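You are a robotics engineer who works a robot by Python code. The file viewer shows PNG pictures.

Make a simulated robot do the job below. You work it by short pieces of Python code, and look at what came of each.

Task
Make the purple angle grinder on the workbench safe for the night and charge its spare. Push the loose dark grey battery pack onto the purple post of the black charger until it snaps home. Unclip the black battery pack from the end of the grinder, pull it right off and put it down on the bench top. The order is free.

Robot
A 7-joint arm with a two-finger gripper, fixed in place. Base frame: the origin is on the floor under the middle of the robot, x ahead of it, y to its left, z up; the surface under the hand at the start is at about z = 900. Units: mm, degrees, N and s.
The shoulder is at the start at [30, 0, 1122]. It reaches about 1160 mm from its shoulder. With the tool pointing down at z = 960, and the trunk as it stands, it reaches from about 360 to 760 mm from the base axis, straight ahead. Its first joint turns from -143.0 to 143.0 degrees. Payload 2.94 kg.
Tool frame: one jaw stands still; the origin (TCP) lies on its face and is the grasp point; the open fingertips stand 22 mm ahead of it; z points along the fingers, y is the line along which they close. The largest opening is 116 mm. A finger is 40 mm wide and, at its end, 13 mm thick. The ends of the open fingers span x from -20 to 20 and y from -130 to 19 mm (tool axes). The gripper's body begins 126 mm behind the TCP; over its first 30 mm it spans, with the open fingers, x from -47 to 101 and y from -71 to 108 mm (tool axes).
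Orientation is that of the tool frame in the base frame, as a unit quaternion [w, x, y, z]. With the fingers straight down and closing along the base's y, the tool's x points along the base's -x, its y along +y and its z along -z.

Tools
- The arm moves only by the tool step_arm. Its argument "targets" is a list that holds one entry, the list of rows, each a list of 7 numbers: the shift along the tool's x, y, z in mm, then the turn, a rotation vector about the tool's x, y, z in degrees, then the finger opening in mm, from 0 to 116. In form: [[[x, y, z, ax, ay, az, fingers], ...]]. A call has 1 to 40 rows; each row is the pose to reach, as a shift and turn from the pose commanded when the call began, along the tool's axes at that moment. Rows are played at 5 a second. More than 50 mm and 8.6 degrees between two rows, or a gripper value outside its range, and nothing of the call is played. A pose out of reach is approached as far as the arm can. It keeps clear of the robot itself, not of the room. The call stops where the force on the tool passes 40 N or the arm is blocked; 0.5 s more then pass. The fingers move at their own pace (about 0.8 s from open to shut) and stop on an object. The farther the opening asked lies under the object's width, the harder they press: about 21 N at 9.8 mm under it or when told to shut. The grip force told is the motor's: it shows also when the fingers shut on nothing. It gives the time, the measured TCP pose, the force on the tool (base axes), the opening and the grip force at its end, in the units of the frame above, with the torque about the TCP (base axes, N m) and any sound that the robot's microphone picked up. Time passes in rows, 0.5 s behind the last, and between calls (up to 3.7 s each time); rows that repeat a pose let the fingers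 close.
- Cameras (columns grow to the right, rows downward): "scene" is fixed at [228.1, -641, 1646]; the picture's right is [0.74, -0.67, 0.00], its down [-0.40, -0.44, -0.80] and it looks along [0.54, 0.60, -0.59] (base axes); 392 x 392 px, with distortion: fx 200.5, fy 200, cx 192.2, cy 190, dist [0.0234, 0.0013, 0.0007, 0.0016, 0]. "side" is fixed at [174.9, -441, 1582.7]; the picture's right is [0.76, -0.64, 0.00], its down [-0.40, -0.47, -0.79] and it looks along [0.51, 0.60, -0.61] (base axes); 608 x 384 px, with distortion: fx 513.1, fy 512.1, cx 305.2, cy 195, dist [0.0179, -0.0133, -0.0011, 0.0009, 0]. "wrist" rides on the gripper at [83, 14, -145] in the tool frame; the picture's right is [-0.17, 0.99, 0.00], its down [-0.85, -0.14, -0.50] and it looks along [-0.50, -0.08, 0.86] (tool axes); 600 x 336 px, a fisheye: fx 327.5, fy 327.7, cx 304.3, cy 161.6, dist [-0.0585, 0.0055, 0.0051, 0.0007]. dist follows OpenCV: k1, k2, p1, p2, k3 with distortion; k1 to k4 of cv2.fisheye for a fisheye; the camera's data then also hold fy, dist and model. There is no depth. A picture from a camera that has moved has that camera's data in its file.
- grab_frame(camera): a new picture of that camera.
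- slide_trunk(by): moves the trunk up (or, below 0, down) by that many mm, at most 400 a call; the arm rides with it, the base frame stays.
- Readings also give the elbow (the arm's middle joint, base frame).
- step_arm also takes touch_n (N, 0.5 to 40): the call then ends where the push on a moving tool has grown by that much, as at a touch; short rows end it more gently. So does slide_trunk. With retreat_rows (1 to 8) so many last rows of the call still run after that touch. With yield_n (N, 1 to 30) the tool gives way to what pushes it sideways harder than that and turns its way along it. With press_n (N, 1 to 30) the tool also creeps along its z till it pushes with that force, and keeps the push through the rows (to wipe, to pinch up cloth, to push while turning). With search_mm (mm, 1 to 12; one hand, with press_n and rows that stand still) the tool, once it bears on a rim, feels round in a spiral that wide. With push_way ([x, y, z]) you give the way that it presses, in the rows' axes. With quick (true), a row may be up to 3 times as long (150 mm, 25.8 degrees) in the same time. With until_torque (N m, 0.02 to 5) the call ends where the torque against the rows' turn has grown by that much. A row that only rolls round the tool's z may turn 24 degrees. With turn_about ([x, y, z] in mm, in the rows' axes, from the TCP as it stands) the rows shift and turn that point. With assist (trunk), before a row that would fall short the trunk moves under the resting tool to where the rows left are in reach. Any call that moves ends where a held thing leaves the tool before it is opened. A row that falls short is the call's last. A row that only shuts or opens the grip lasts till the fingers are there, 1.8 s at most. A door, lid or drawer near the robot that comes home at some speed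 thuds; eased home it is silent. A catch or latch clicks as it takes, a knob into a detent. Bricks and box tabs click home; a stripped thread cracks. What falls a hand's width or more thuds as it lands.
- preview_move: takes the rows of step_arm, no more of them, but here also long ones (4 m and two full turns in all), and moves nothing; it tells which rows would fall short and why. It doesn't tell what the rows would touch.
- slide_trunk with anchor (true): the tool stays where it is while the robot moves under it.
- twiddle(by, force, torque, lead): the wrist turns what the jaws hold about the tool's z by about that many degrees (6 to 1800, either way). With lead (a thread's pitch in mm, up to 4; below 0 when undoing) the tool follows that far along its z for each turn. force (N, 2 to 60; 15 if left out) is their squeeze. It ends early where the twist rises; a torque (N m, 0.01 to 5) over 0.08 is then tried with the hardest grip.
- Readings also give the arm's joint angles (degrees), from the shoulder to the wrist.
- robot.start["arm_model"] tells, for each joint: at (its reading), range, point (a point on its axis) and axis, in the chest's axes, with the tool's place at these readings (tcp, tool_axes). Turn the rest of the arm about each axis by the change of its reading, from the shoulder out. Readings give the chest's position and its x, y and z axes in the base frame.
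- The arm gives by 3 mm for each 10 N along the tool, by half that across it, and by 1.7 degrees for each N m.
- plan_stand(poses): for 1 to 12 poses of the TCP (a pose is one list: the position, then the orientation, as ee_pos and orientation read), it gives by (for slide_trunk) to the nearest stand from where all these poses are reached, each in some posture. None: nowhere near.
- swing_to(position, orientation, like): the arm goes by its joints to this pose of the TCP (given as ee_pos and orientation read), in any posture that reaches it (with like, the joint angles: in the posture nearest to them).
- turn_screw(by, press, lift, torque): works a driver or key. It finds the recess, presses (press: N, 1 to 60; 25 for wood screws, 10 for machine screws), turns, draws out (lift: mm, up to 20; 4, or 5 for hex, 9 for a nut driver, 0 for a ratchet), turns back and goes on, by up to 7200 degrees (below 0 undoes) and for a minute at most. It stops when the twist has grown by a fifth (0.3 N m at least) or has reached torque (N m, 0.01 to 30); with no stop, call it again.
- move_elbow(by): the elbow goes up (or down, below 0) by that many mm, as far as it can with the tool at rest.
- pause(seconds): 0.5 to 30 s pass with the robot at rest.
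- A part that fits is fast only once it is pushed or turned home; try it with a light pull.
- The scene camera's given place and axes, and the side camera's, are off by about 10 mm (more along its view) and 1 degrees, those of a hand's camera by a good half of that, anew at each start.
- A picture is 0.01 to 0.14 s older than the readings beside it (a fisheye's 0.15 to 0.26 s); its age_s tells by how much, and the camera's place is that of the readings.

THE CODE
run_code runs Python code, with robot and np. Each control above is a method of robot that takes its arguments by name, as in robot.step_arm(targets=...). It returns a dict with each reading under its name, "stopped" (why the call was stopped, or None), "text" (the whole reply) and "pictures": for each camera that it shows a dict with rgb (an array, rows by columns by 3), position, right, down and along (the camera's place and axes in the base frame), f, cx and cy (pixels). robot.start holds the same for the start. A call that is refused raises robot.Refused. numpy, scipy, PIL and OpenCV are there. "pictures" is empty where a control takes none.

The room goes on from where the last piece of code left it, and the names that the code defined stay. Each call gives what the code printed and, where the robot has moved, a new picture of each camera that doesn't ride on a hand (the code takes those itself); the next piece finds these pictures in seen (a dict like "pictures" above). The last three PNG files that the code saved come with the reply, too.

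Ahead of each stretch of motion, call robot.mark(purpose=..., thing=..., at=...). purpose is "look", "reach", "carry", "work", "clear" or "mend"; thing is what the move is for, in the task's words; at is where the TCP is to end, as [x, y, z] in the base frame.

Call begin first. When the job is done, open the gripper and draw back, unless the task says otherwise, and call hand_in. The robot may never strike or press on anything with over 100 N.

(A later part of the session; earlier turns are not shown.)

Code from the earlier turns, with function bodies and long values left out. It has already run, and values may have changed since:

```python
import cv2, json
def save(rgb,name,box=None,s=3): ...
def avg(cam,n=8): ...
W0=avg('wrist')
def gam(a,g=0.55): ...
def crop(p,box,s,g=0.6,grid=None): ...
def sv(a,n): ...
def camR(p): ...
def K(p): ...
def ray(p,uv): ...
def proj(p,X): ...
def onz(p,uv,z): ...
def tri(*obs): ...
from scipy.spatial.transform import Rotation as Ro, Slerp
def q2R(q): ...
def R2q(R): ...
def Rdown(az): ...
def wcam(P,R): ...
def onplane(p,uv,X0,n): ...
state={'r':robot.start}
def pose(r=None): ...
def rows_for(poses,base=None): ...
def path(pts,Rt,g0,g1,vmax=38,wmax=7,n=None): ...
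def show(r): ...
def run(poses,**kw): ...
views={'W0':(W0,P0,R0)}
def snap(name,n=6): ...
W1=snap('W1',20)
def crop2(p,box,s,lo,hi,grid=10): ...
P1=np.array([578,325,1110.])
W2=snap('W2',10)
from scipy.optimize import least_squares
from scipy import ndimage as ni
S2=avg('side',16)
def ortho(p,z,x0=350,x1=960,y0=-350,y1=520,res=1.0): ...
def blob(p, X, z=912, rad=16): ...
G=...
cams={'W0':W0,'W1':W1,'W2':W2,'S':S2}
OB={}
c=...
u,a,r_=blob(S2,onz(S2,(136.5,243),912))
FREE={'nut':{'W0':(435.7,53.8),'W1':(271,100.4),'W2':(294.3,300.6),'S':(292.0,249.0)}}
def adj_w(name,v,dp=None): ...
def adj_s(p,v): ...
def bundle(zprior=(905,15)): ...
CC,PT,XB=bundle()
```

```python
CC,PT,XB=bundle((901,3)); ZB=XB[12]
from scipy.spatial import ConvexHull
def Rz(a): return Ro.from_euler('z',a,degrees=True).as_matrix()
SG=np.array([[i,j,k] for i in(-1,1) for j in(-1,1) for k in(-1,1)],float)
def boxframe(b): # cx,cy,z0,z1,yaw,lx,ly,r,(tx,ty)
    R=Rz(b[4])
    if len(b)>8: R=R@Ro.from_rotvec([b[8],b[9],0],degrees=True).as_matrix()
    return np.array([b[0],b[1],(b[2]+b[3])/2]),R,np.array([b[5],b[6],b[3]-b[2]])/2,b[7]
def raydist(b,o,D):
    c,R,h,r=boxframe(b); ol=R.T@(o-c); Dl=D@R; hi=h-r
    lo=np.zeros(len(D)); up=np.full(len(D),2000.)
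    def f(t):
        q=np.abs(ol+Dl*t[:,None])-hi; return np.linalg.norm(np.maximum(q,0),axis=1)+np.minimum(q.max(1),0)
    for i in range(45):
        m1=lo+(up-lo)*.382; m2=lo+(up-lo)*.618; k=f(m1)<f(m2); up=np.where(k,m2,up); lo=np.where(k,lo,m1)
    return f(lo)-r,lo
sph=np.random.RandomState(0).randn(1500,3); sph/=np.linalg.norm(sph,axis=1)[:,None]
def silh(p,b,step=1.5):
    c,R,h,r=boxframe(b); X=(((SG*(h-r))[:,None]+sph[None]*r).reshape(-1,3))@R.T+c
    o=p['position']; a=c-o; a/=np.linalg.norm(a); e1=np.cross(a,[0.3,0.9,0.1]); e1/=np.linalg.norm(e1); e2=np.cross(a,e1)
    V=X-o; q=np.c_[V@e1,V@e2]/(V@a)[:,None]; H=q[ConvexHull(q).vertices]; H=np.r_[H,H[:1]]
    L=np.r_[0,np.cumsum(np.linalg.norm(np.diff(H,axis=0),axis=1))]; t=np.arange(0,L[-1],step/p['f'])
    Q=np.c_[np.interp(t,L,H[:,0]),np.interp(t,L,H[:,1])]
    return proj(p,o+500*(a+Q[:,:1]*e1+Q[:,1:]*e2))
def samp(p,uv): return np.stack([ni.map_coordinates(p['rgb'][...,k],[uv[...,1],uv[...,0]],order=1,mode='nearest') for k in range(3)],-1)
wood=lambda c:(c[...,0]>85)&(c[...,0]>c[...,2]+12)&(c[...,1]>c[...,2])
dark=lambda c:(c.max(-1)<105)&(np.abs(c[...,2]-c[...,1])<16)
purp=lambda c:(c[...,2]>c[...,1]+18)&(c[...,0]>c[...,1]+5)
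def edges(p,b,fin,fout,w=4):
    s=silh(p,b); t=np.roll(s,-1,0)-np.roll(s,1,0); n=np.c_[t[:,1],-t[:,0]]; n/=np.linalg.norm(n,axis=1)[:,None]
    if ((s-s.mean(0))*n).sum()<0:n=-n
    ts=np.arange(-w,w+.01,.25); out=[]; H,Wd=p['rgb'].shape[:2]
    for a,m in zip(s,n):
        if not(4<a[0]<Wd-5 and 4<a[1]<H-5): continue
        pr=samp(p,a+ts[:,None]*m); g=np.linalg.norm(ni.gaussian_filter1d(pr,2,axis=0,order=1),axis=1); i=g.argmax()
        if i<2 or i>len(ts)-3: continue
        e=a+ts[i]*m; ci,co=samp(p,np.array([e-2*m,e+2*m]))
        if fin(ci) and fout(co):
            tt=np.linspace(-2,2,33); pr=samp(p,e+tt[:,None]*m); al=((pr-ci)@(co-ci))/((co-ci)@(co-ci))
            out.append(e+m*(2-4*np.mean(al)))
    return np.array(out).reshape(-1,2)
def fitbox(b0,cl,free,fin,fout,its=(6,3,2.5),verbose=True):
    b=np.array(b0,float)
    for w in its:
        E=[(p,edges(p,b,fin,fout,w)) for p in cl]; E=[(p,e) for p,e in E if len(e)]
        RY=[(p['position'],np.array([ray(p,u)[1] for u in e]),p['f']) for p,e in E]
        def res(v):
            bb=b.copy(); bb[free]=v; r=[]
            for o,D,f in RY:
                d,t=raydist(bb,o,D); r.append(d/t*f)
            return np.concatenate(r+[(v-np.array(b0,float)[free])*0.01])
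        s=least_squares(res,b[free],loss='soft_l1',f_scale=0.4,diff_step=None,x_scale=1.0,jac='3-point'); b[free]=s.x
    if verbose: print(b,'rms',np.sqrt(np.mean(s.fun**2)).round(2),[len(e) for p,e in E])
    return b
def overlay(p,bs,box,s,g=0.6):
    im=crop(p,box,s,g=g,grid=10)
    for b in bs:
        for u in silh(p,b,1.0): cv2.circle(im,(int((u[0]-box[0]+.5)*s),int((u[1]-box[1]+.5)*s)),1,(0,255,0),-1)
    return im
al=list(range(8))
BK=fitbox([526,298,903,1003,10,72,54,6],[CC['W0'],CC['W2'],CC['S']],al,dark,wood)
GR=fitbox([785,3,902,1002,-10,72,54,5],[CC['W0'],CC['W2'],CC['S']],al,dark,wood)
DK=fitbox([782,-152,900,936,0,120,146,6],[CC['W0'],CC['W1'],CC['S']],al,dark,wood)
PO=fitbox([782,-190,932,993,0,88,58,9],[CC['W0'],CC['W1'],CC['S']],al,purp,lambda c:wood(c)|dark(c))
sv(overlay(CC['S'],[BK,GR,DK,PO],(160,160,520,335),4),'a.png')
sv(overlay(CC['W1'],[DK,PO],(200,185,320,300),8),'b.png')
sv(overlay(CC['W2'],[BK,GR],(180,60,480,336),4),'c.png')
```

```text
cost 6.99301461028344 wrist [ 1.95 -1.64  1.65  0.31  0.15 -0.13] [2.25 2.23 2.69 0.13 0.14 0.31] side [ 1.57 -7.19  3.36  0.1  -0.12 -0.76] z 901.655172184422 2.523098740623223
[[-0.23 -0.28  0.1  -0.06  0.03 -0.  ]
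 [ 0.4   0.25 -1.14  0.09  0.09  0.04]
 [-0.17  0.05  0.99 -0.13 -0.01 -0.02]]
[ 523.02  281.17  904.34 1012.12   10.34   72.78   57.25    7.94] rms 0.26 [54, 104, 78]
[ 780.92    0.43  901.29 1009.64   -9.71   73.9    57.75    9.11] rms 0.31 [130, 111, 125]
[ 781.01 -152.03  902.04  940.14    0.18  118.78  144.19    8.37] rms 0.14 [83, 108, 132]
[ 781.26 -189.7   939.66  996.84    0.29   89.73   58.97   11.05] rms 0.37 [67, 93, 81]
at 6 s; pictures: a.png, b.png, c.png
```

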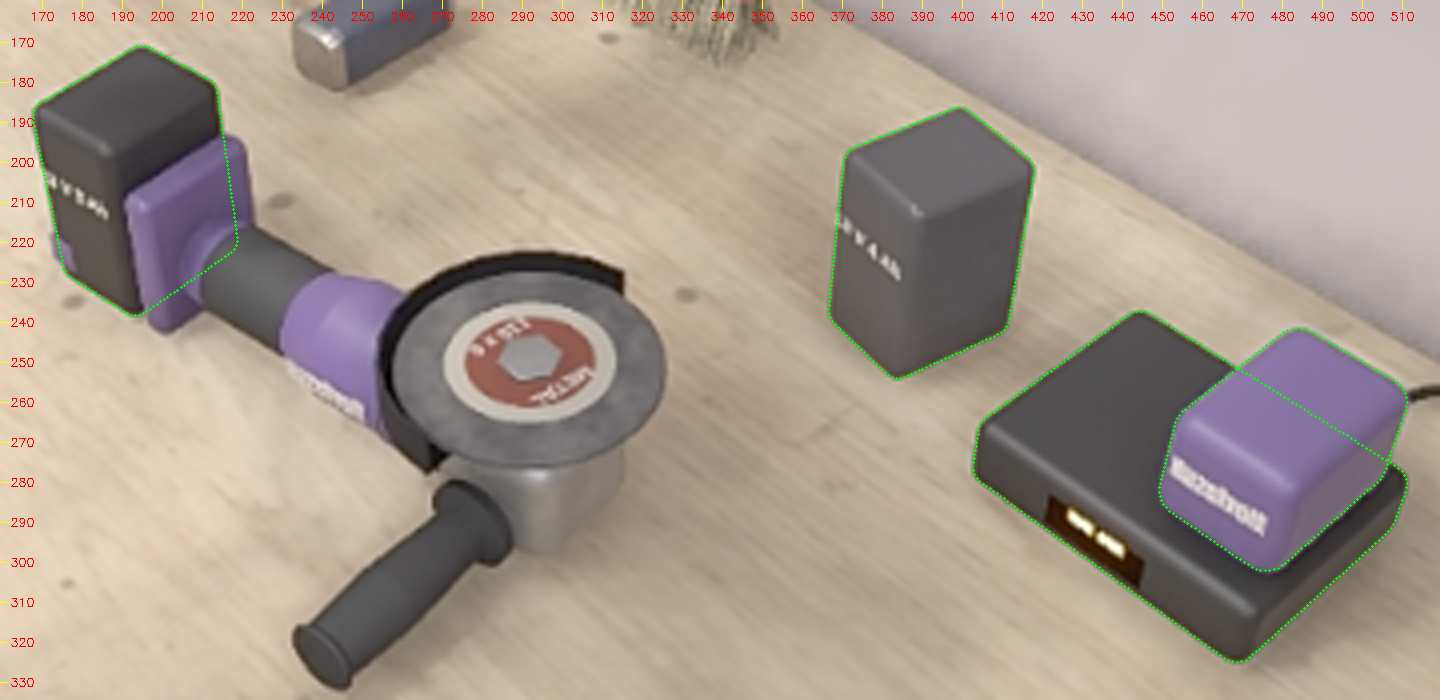

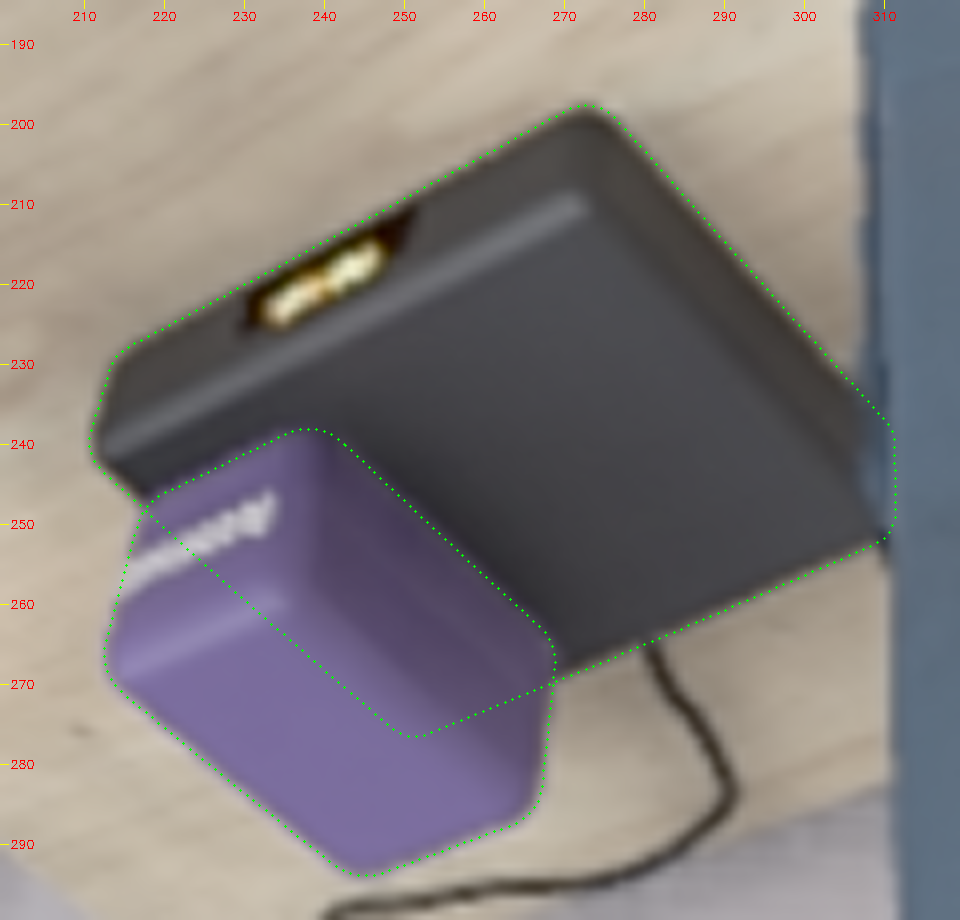

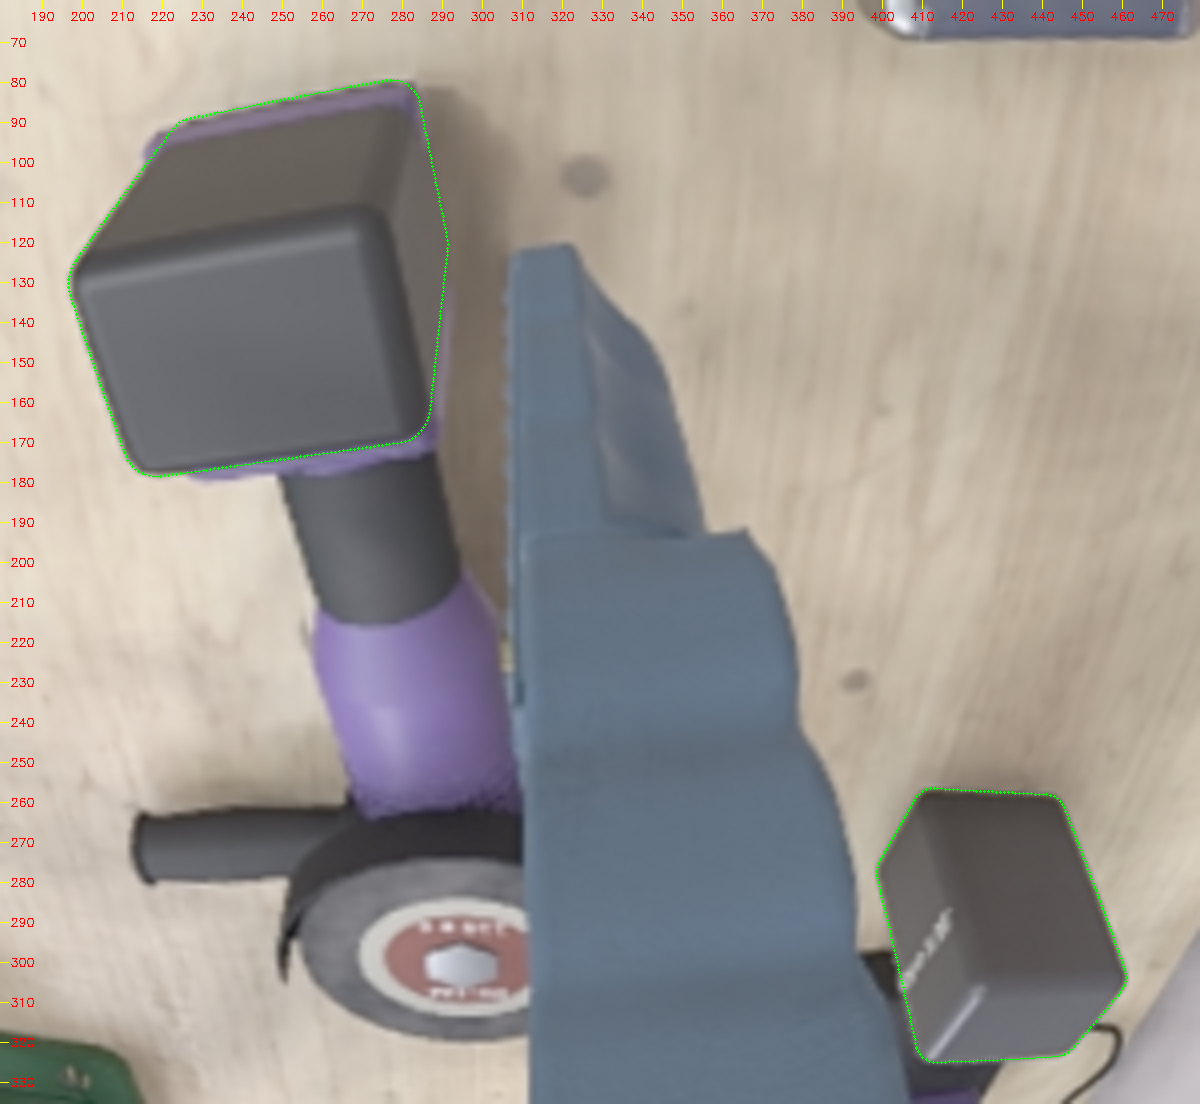

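```python
_,P,R=views['W2']
for n,u,xt in [('pivot',(167.3,70.3),-24),('jawroot in',(164.5,79),-20),('in mid',(156.5,117),-20),('above pad',(154.3,123),-20),('pad top',(156.3,123.7),-18),('pad bottom',(152,140),-18),('tip',(149.5,148),-20),('fix tip',(206.5,129.7),-17),('fix root',(200,63),-20)]:
    print(n,R.T@(onplane(CC['S'],u,P+R[:,0]*xt,R[:,0])-P))
_,P,R=views['W0']
for n,u,xt in [('pivot',(429,86),24),('jawroot in',(434.5,100),20),('above pad',(453.5,176),20),('pad top',(450.5,178),18),('pad bottom',(458,208),18),('tip',(466,220),20),('fix tip',(367,180),17),('fix root',(376,58),20)]:
    print(n,R.T@(onplane(CC['S'],u,P+R[:,0]*xt,R[:,0])-P))
ax=Rz(10.3)[:,1]
c=BK[:2]-ax[:2]*39
PL=fitbox([c[0],c[1],903,995,10.3,78,20,5],[CC['W0'],CC['S']],al,purp,lambda c:wood(c)|dark(c))
print(Rz(10.3).T@np.r_[PL[:2]-BK[:2],0])
sv(overlay(CC['S'],[BK,PL],(155,160,255,260),9),'a.png')
```

```text
pivot [ -24.    -66.91 -124.32]
jawroot in [ -20.    -72.38 -109.93]
in mid [ -20.   -101.18  -51.98]
above pad [ -20.   -107.6   -43.37]
pad top [ -18.   -102.81  -39.19]
pad bottom [ -18.   -117.32  -13.97]
tip [ -20.   -126.47   -3.22]
fix tip [-17.     1.86  20.23]
fix root [ -20.      4.67 -112.02]
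pivot [  24.    -66.1  -120.95]
jawroot in [  20.    -71.52 -108.13]
above pad [  20.   -106.11  -43.54]
pad top [  18.   -102.39  -38.28]
pad bottom [  18.   -116.96  -10.83]
tip [  20.   -128.89   -4.55]
fix tip [17.    0.25 20.99]
fix root [  20.      1.14 -124.29]
[529.29 242.83 905.26 985.11  11.28  65.04  13.53  -0.73] rms 0.15 [60, 63]
[ -0.69 -38.85   0.  ]
at 6 s; pictures: a.png
```

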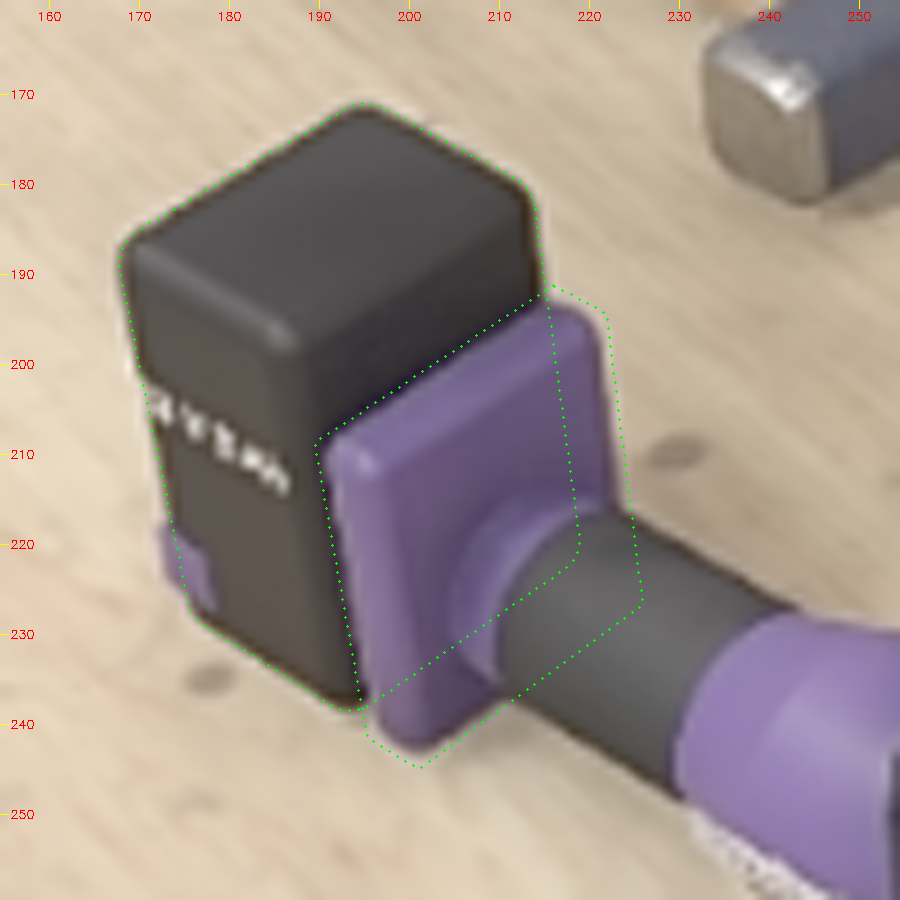

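```python
ux=Rz(10.3)[:,0]; ax=Rz(10.3)[:,1]
Gk=np.r_[BK[:2],962]+ux*36+ax*2
A=Gk+ux*7
robot.mark(purpose='reach',thing='black battery pack on the grinder',at=Gk.round(1).tolist())
r=run(path([A+[0,0,110],A+[0,0,70],A],Rdown(100.3),116,104,vmax=22))
P,R=pose(); print('off',(P-Gk)@ux,(P-Gk)@ax,P[2])
W3=snap('W3',8); c3=adj_w('W3',XB[:6])
sv(overlay(c3,[BK],(0,0,600,336),2.5,g=0.7),'a.png')
S3=avg('side',6); sv(crop(S3,(110,100,290,260),6,g=0.7,grid=10),'b.png')
```

```text
time: 8.8
ee_pos: [563.8, 291.4, 963.3]
orientation: [0.001, 0.643, 0.766, -0.002]
ft_force: [0.2, 0.0, 0.7]
moment: [0.03, -0.02, -0.01]
finger_gap: 106.0
finger_force: 0.0
joint angles: [-0.3, 19.5, -22.6, 13.6, 24.8, 20.5, 108.6]
elbow: [399.4, 201.5, 1404.7]
joints allow a turn about the tool's z of: [60.0, -290.0]
trunk travel left (down, up): [-300.0, 190.0]
chest position: [2.4, 1.6, 1205.1]
chest axes: [[1.0, -0.0001, -0.002], [0.0001, 1.0, -0.0011], [0.002, 0.0011, 1.0]]
off 5.954291529619513 0.7684402176596562 963.3
at 9 s; pictures: scene, side, a.png, b.png
```

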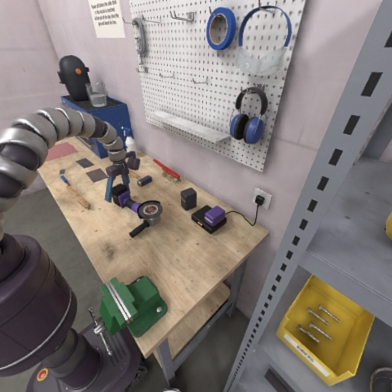

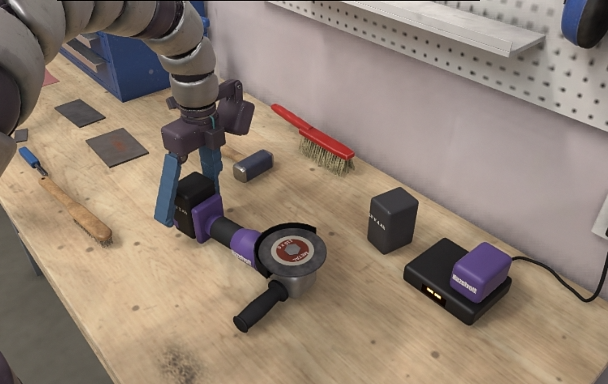

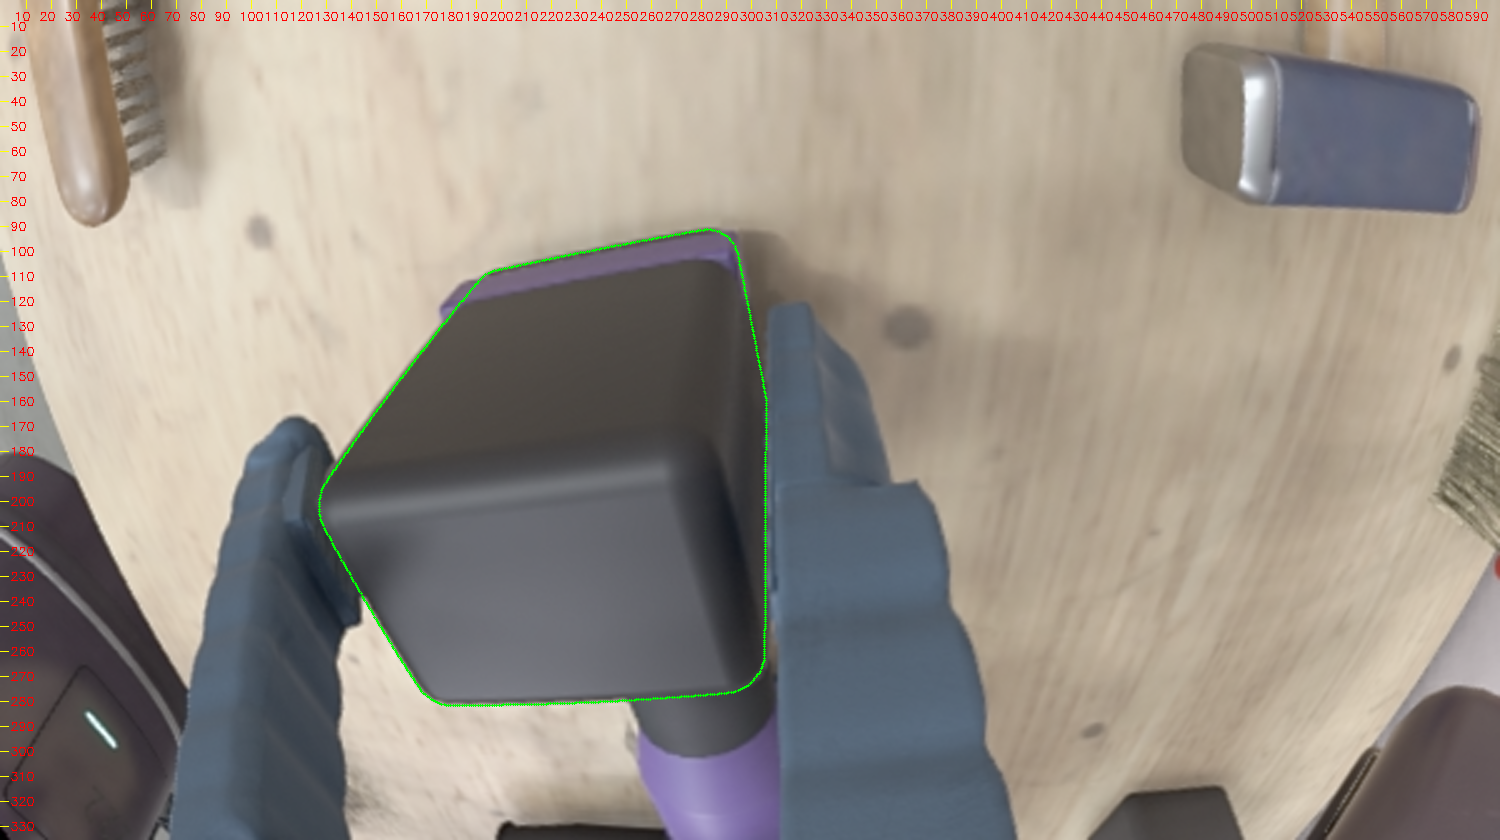

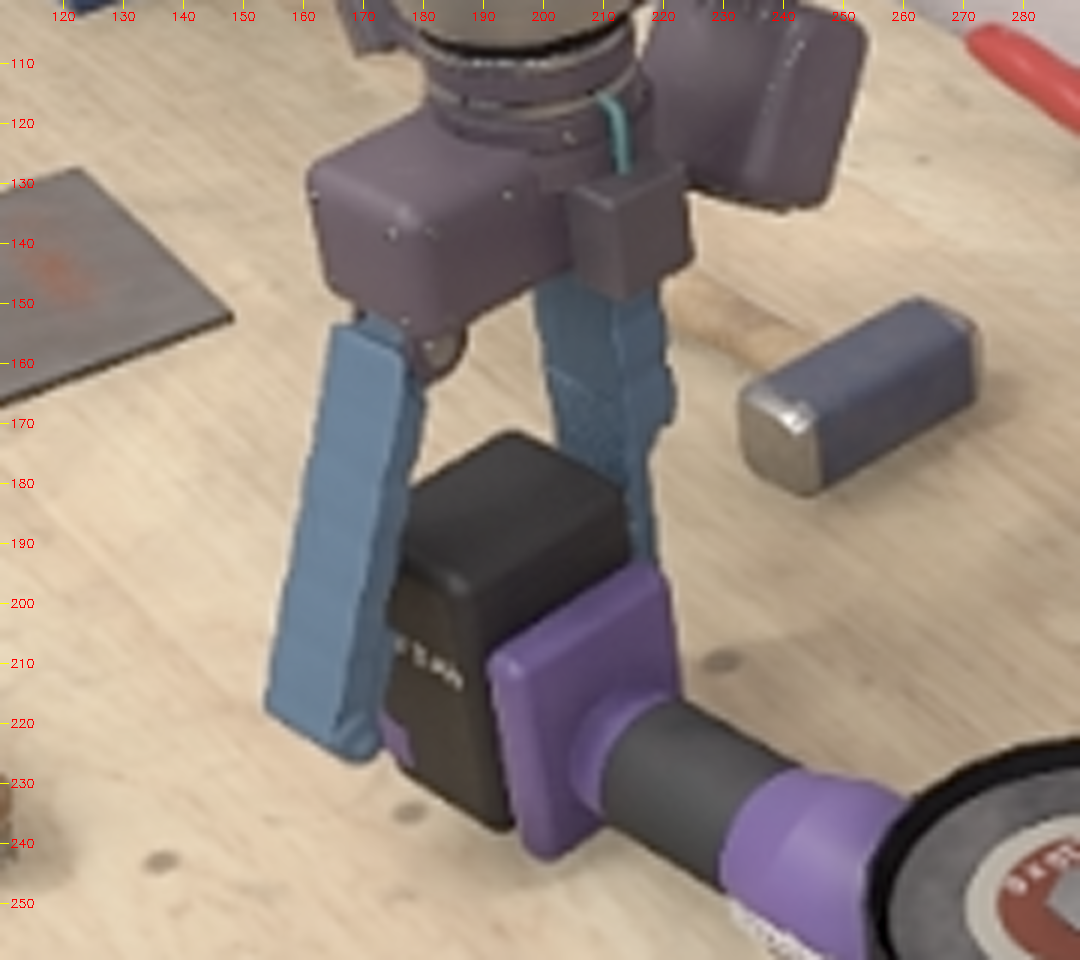

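```python
def rel(rows,**kw):
    r=robot.step_arm(targets=[[list(map(float,x)) for x in rows]],**kw); state['r']=r
    print({k:r[k] for k in ('stopped','time','ee_pos','orientation','ft_force','moment','finger_gap','finger_force')})
    std=('time','ee_pos','orientation','ft_force','moment','finger_gap','finger_force','joint','elbow','trunk','chest')
    for l in r['text'].splitlines():
        if not l.startswith(std): print('   >>',l)
    return r
rel([[0,-2,0,0,0,0,95],[0,-4.5,0,0,0,0,86],[0,-5.5,0,0,0,0,80],[0,-5.5,0,0,0,0,72],[0,-5.5,0,0,0,0,55],[0,-5.5,0,0,0,0,55],[0,-5.5,0,0,0,0,55]])
W4=snap('W4',6); c4=adj_w('W4',XB[:6])
sv(overlay(c4,[BK],(80,60,400,336),3.5,g=0.7),'a.png')
def side(n=6):
    q=dict(CC['S']); q['rgb']=avg('side',n)['rgb']; return q
S4=side(); sv(overlay(S4,[BK],(140,130,340,340),5,g=0.7),'b.png')
```

```text
{'stopped': None, 'time': 10.7, 'ee_pos': [560.0, 290.7, 963.3], 'orientation': [0.001, 0.643, 0.766, 0.0], 'ft_force': [0.1, 2.1, 1.4], 'moment': [-0.02, 0.07, 0.05], 'finger_gap': 80.0, 'finger_force': 17.7}
   >> mean force: [0.15, 1.74, 1.47]
at 11 s; pictures: scene, side, a.png, b.png
```

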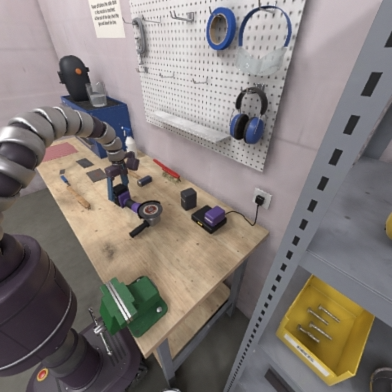

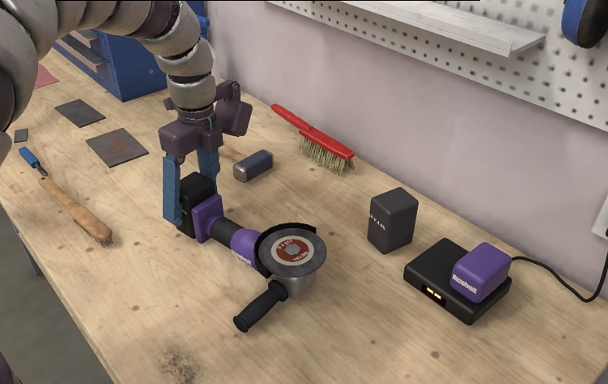

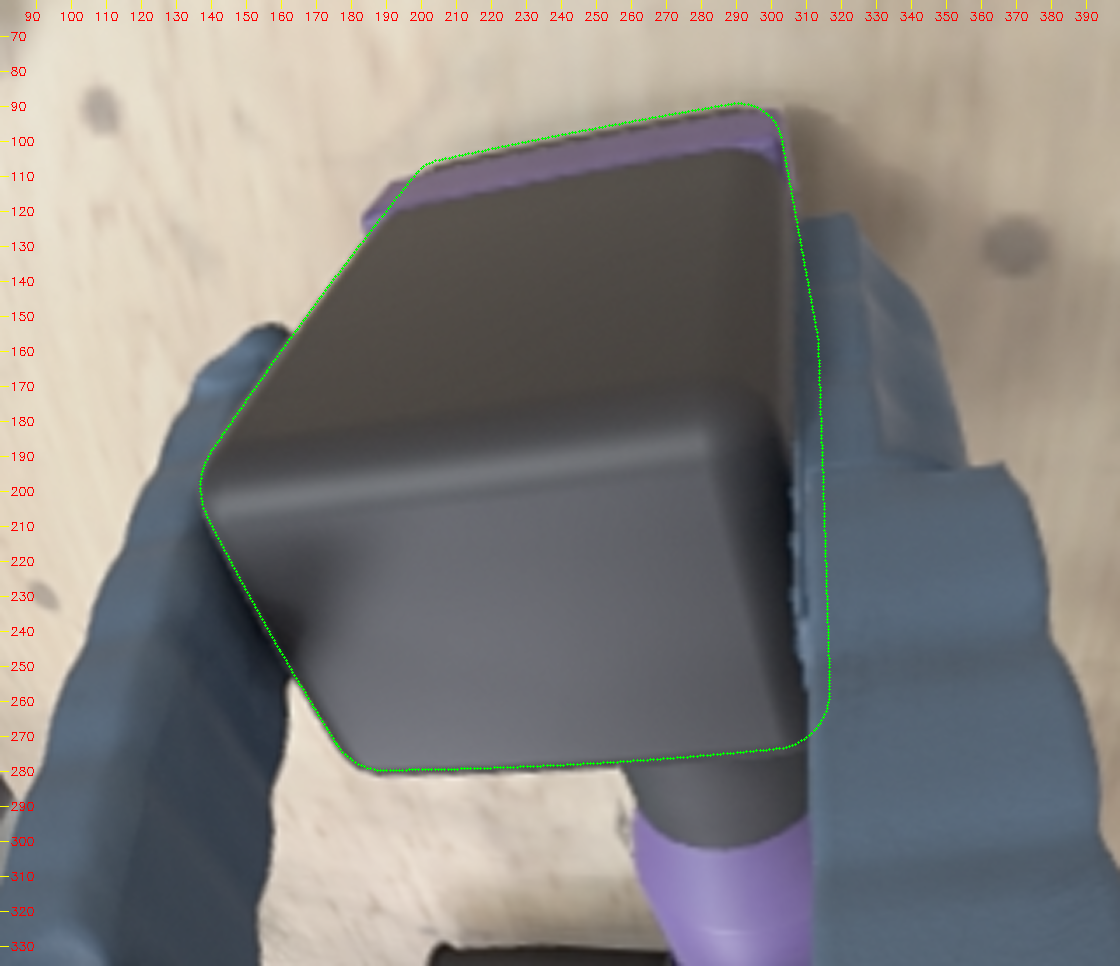

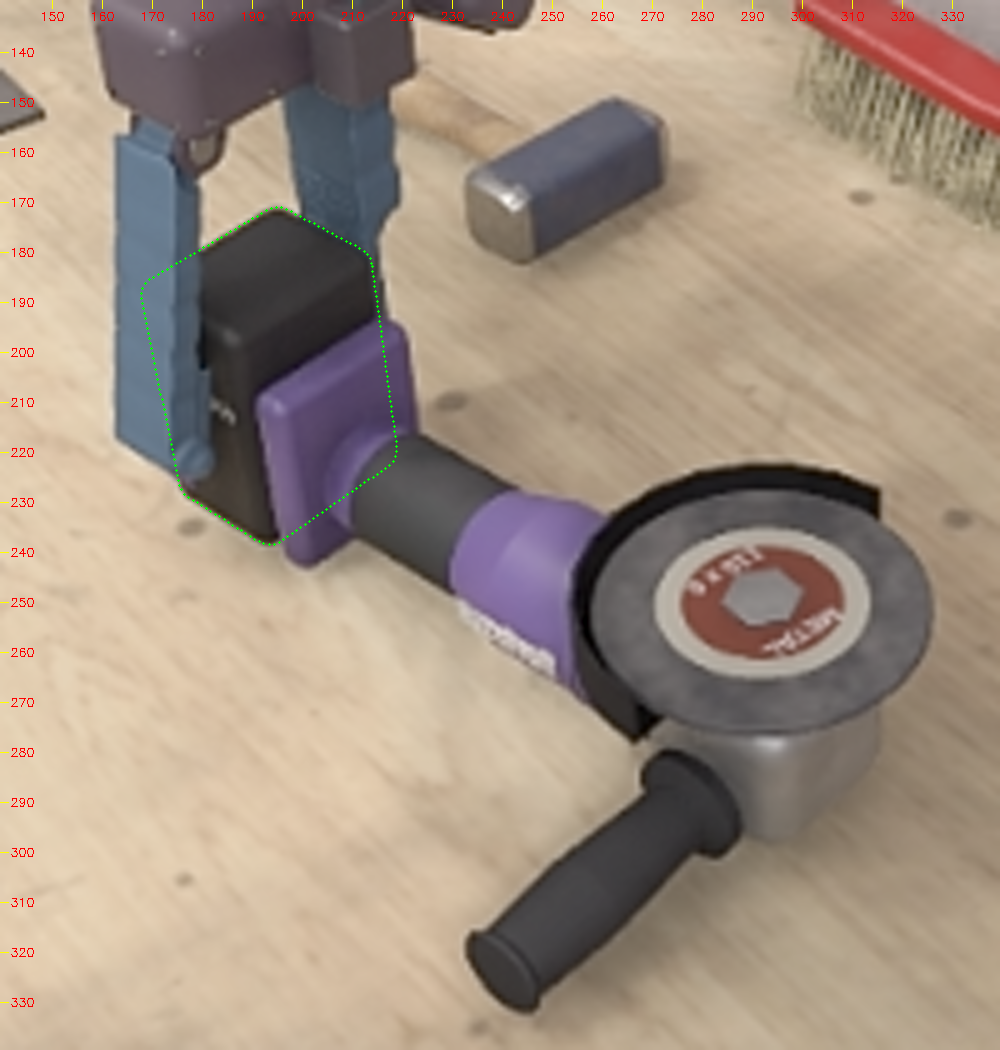

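```python
P,R=pose()
robot.mark(purpose='work',thing='black battery pack: unclip it from the grinder',at=(P+ax*8).round(1).tolist())
rel([[d,0,0,0,0,0,0] for d in (1,2.5,4,5.5,7,8,8)],touch_n=20)
S5=side(); 
def shift(a,b,box):
    x0,y0,x1,y1=box; A=a['rgb'][y0:y1,x0:x1].mean(2).astype(np.float32); B=b['rgb'][y0:y1,x0:x1].mean(2).astype(np.float32)
    M=np.eye(2,3,dtype=np.float32); _,M=cv2.findTransformECC(A,B,M,cv2.MOTION_TRANSLATION,(3,100,1e-6),None,3); return M[:,2]
print('disc',shift(S4,S5,(255,220,330,280)),'plate',shift(S4,S5,(198,205,235,248)))
sv(overlay(S5,[BK],(140,130,340,340),5,g=0.7),'b.png')
W5=snap('W5',4); sv(overlay(adj_w('W5',XB[:6]),[BK],(80,60,400,336),3.5,g=0.7),'a.png')
```

```text
{'stopped': None, 'time': 12.5, 'ee_pos': [556.0, 295.0, 963.0], 'orientation': [0.0, 0.641, 0.768, 0.0], 'ft_force': [0.6, -4.4, 1.7], 'moment': [0.0, 0.17, 0.11], 'finger_gap': 80.0, 'finger_force': 17.5}
disc [-2.   -1.27] plate [-1.8  -0.72]
at 12 s; pictures: scene, side, b.png, a.png
```

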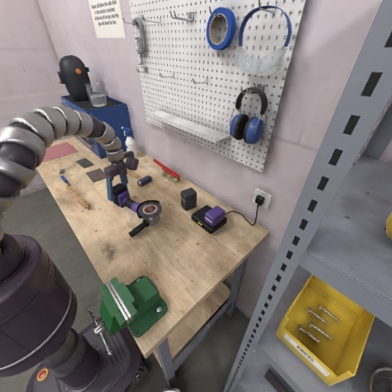

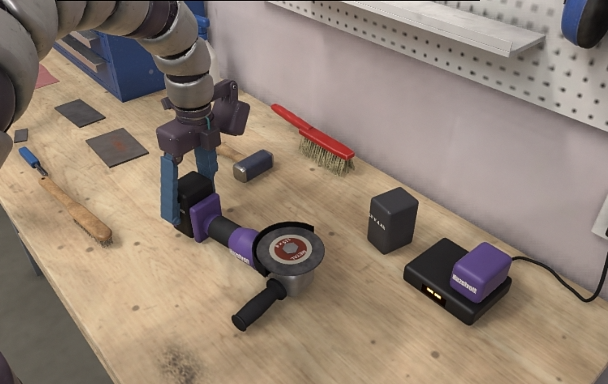

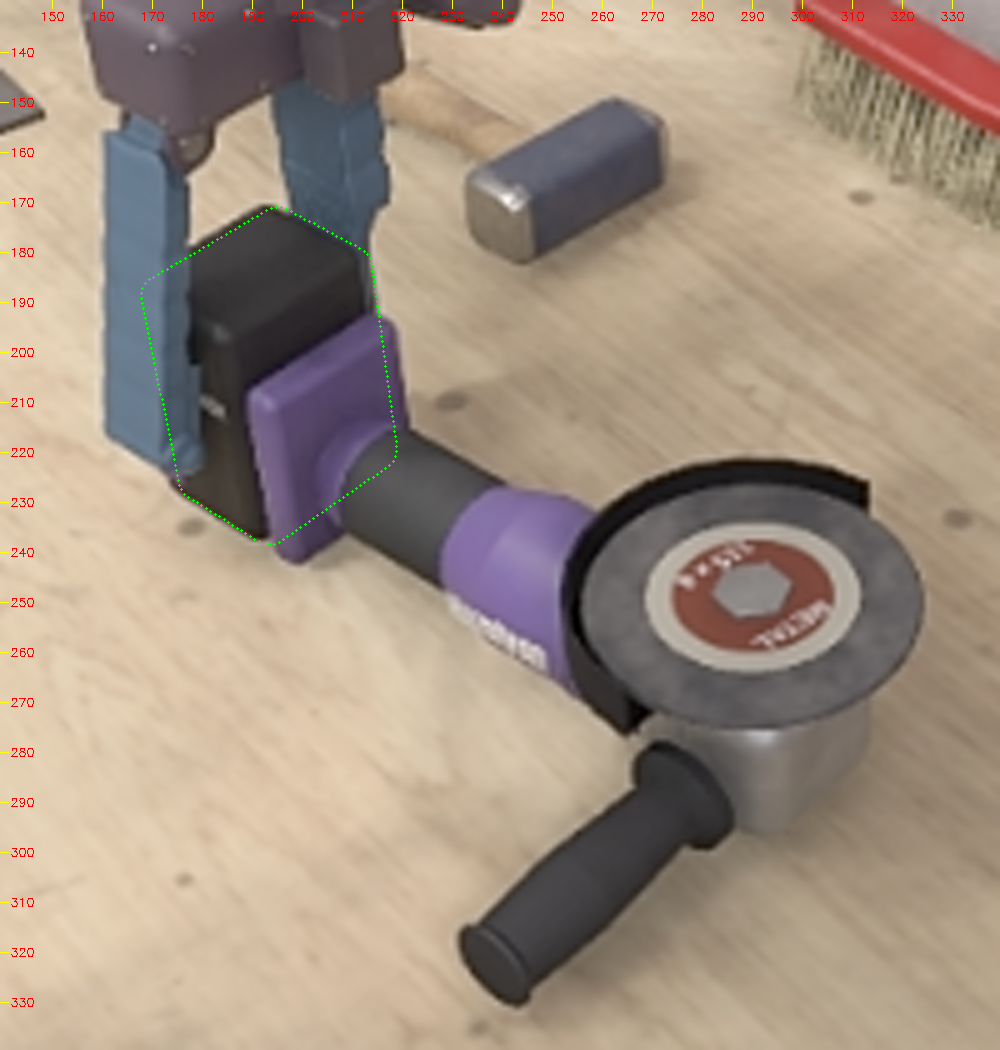

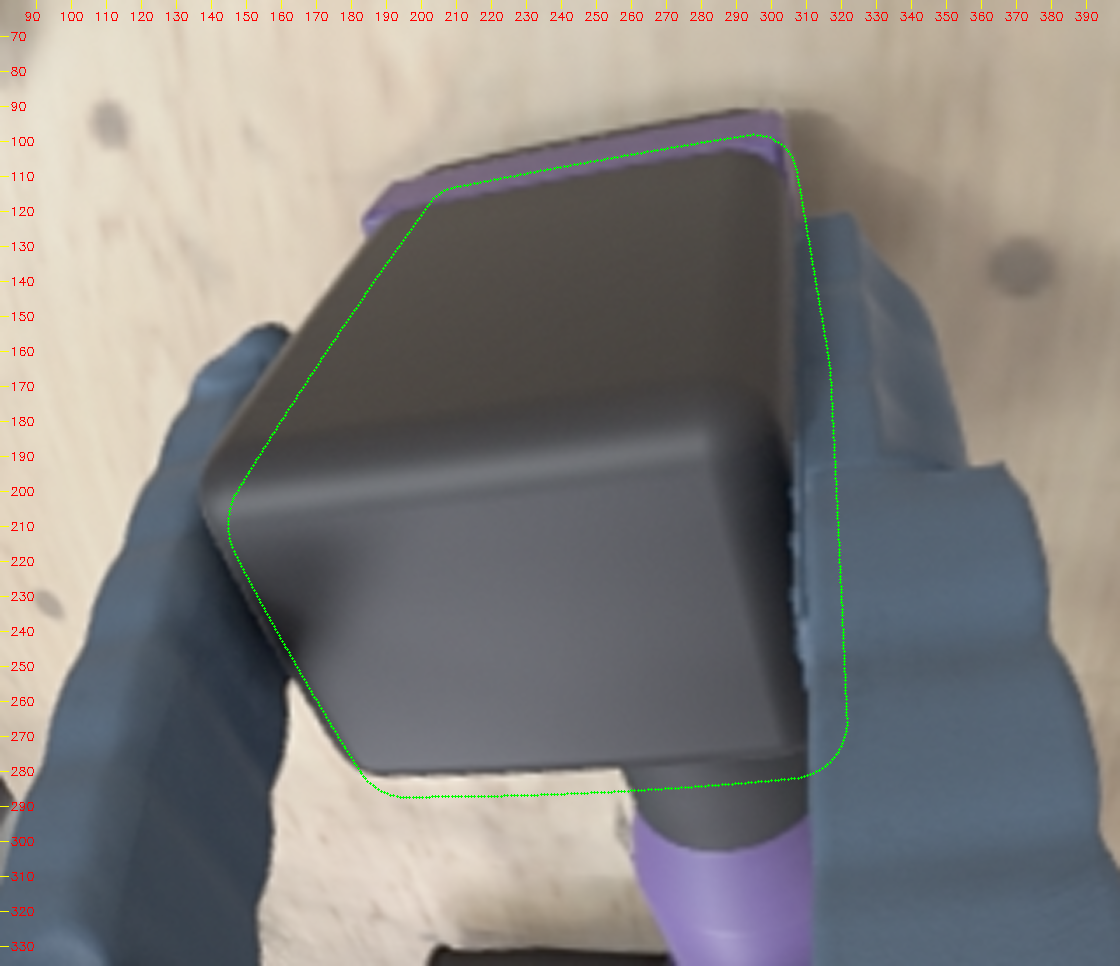

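```python
P,R=pose()
robot.mark(purpose='work',thing='black battery pack: unclip it from the grinder',at=(P+[0,0,14]).round(1).tolist())
rel([[0,0,-d,0,0,0,0] for d in (1.5,4,7,10,12.5,14,14)],touch_n=25)
S6=side(); 
print('disc',shift(S5,S6,(255,220,330,280)),'plate',shift(S5,S6,(198,205,235,248)))
sv(overlay(S6,[BK],(140,130,340,340),5,g=0.7),'b.png')
W6=snap('W6',4); sv(overlay(adj_w('W6',XB[:6]),[BK],(80,60,400,336),3.5,g=0.7),'a.png')
```

```text
{'stopped': None, 'time': 14.0, 'ee_pos': [558.0, 297.0, 971.3], 'orientation': [-0.005, 0.643, 0.766, 0.006], 'ft_force': [0.0, -1.9, -15.0], 'moment': [0.71, -0.07, 0.03], 'finger_gap': 80.0, 'finger_force': 17.1}
disc [-1.12 -0.76] plate [-1.23 -2.95]
at 14 s; pictures: scene, side, b.png, a.png
```

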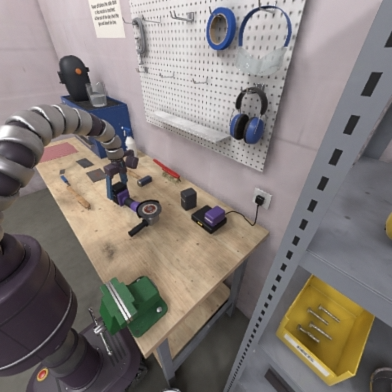

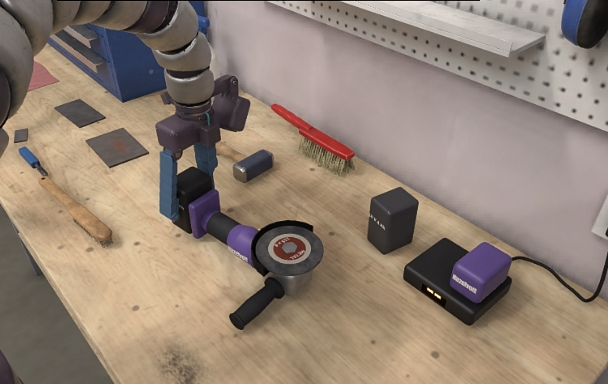

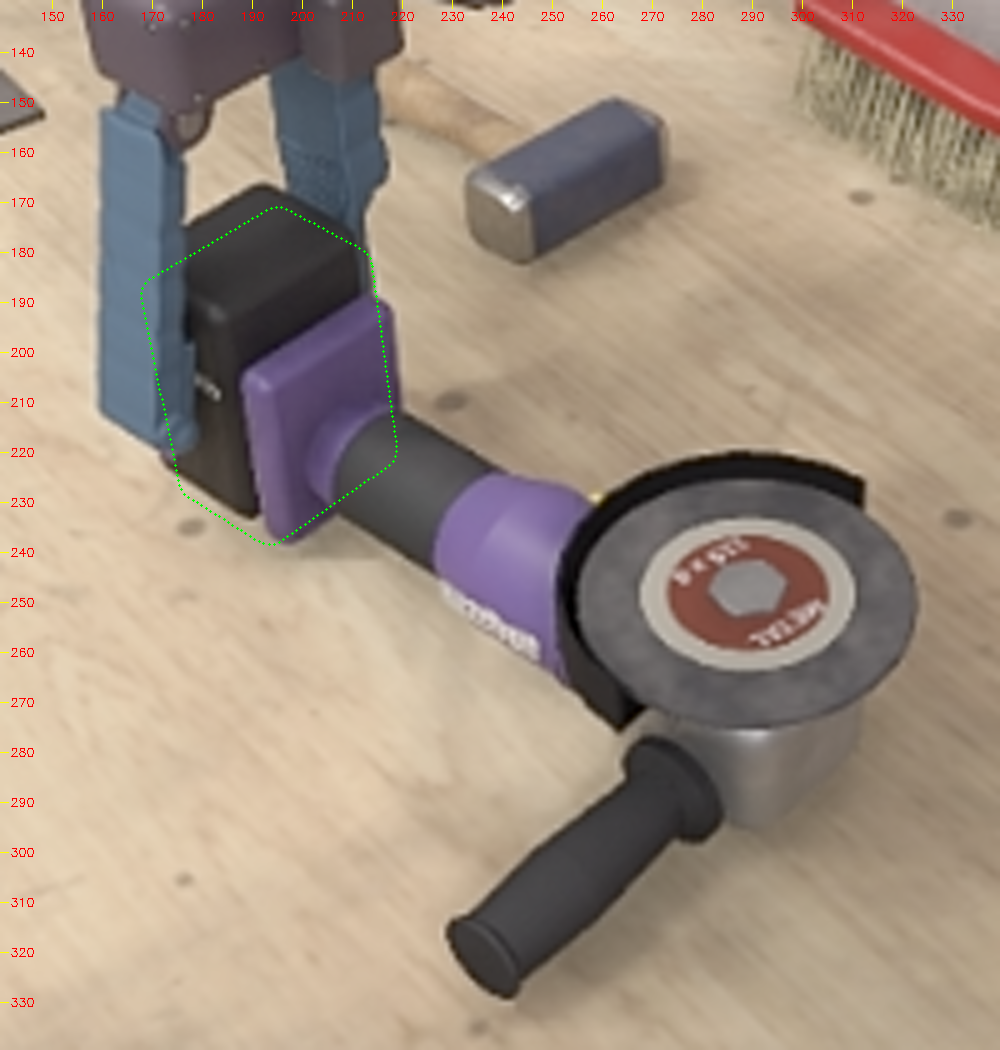

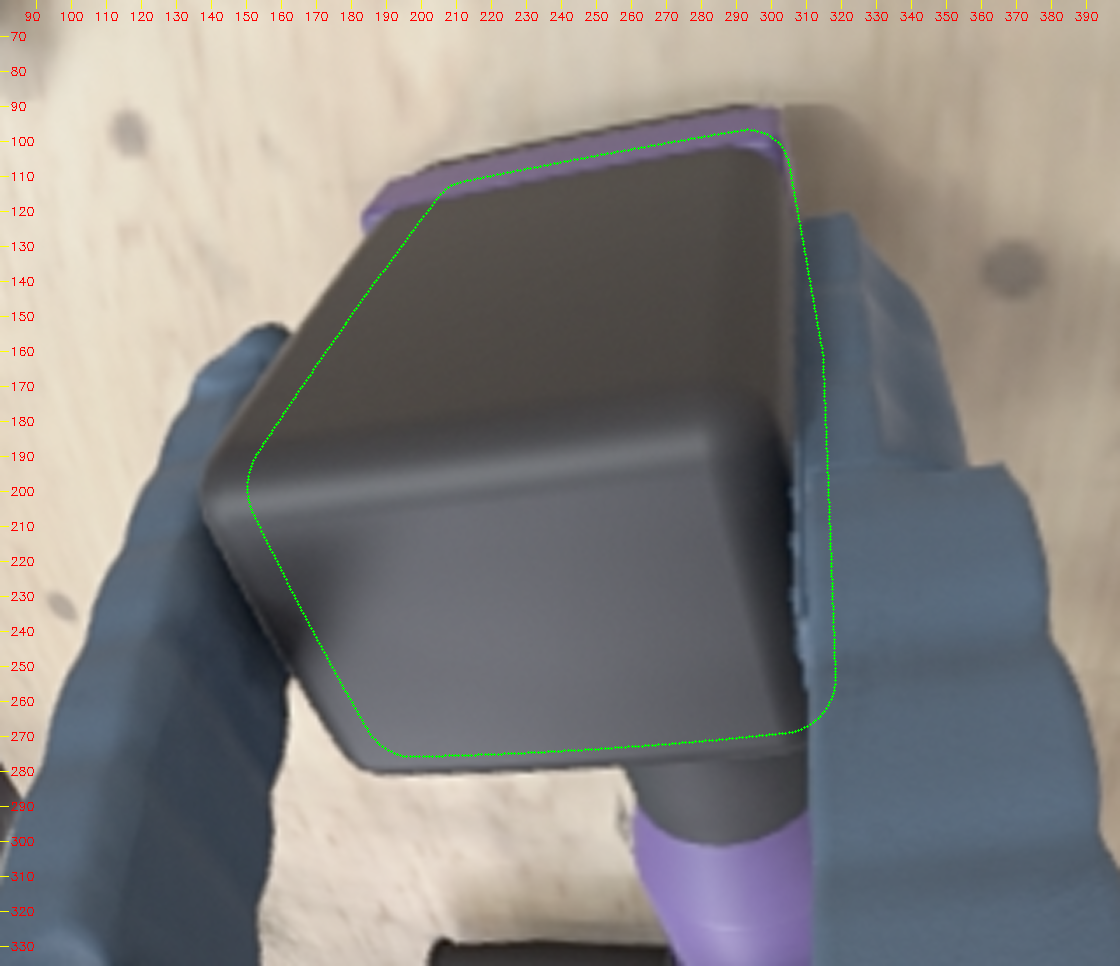

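```python
S6=side(16); W6=snap('W6',12)
def edgeshift(a,b,p0,p1,w=4):
    p0=np.array(p0,float);p1=np.array(p1,float); t=p1-p0; L=np.linalg.norm(t); t/=L; n=np.array([-t[1],t[0]])
    s=np.arange(0,L,0.5); u=np.arange(-w,w+.01,0.1); out=[]
    for im in (a,b):
        pr=samp(im,p0+s[:,None,None]*t+u[None,:,None]*n).mean(0); g=np.linalg.norm(ni.gaussian_filter1d(pr,5,axis=0,order=1),axis=1)**4
        out.append((g*u).sum()/g.sum())
    return round(out[1]-out[0],2)
for nm,p0,p1 in [('pack far top edge',(190,281),(250,279)),('pack far top edge2',(265,278),(295,275.5)),('pack bottom edge',(215,104),(280,92)),('band top',(205,116),(275,103)),('pack left',(165,150),(182,128)),('ring',(279,302),(292,302)),('handle left',(260,283),(263,292)),('body left',(261,305),(266,325))]:
    print(nm,edgeshift(W4,W5,p0,p1),edgeshift(W4,W6,p0,p1))
ims=[crop(s,(160,160,240,250),6,g=0.5) for s in (S4,S5,S6)]
sv(np.hstack(ims),'a.png')
ims=[crop(s,(170,80,320,135),8,g=0.6) for s in (W4,W5,W6)]
sv(np.vstack(ims),'b.png')
ims=[crop(s,(250,215,335,285),5,g=0.8) for s in (S3,S4,S5,S6)]
sv(np.hstack(ims),'c.png')
```

```text
pack far top edge 0.26 -0.12
pack far top edge2 0.34 -0.12
pack bottom edge 0.52 -0.69
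band top 0.44 -0.48
pack left 0.2 -0.29
ring 0.67 -1.08
handle left 0.4 -0.38
body left 0.5 -0.48
at 14 s; pictures: a.png, b.png, c.png
```

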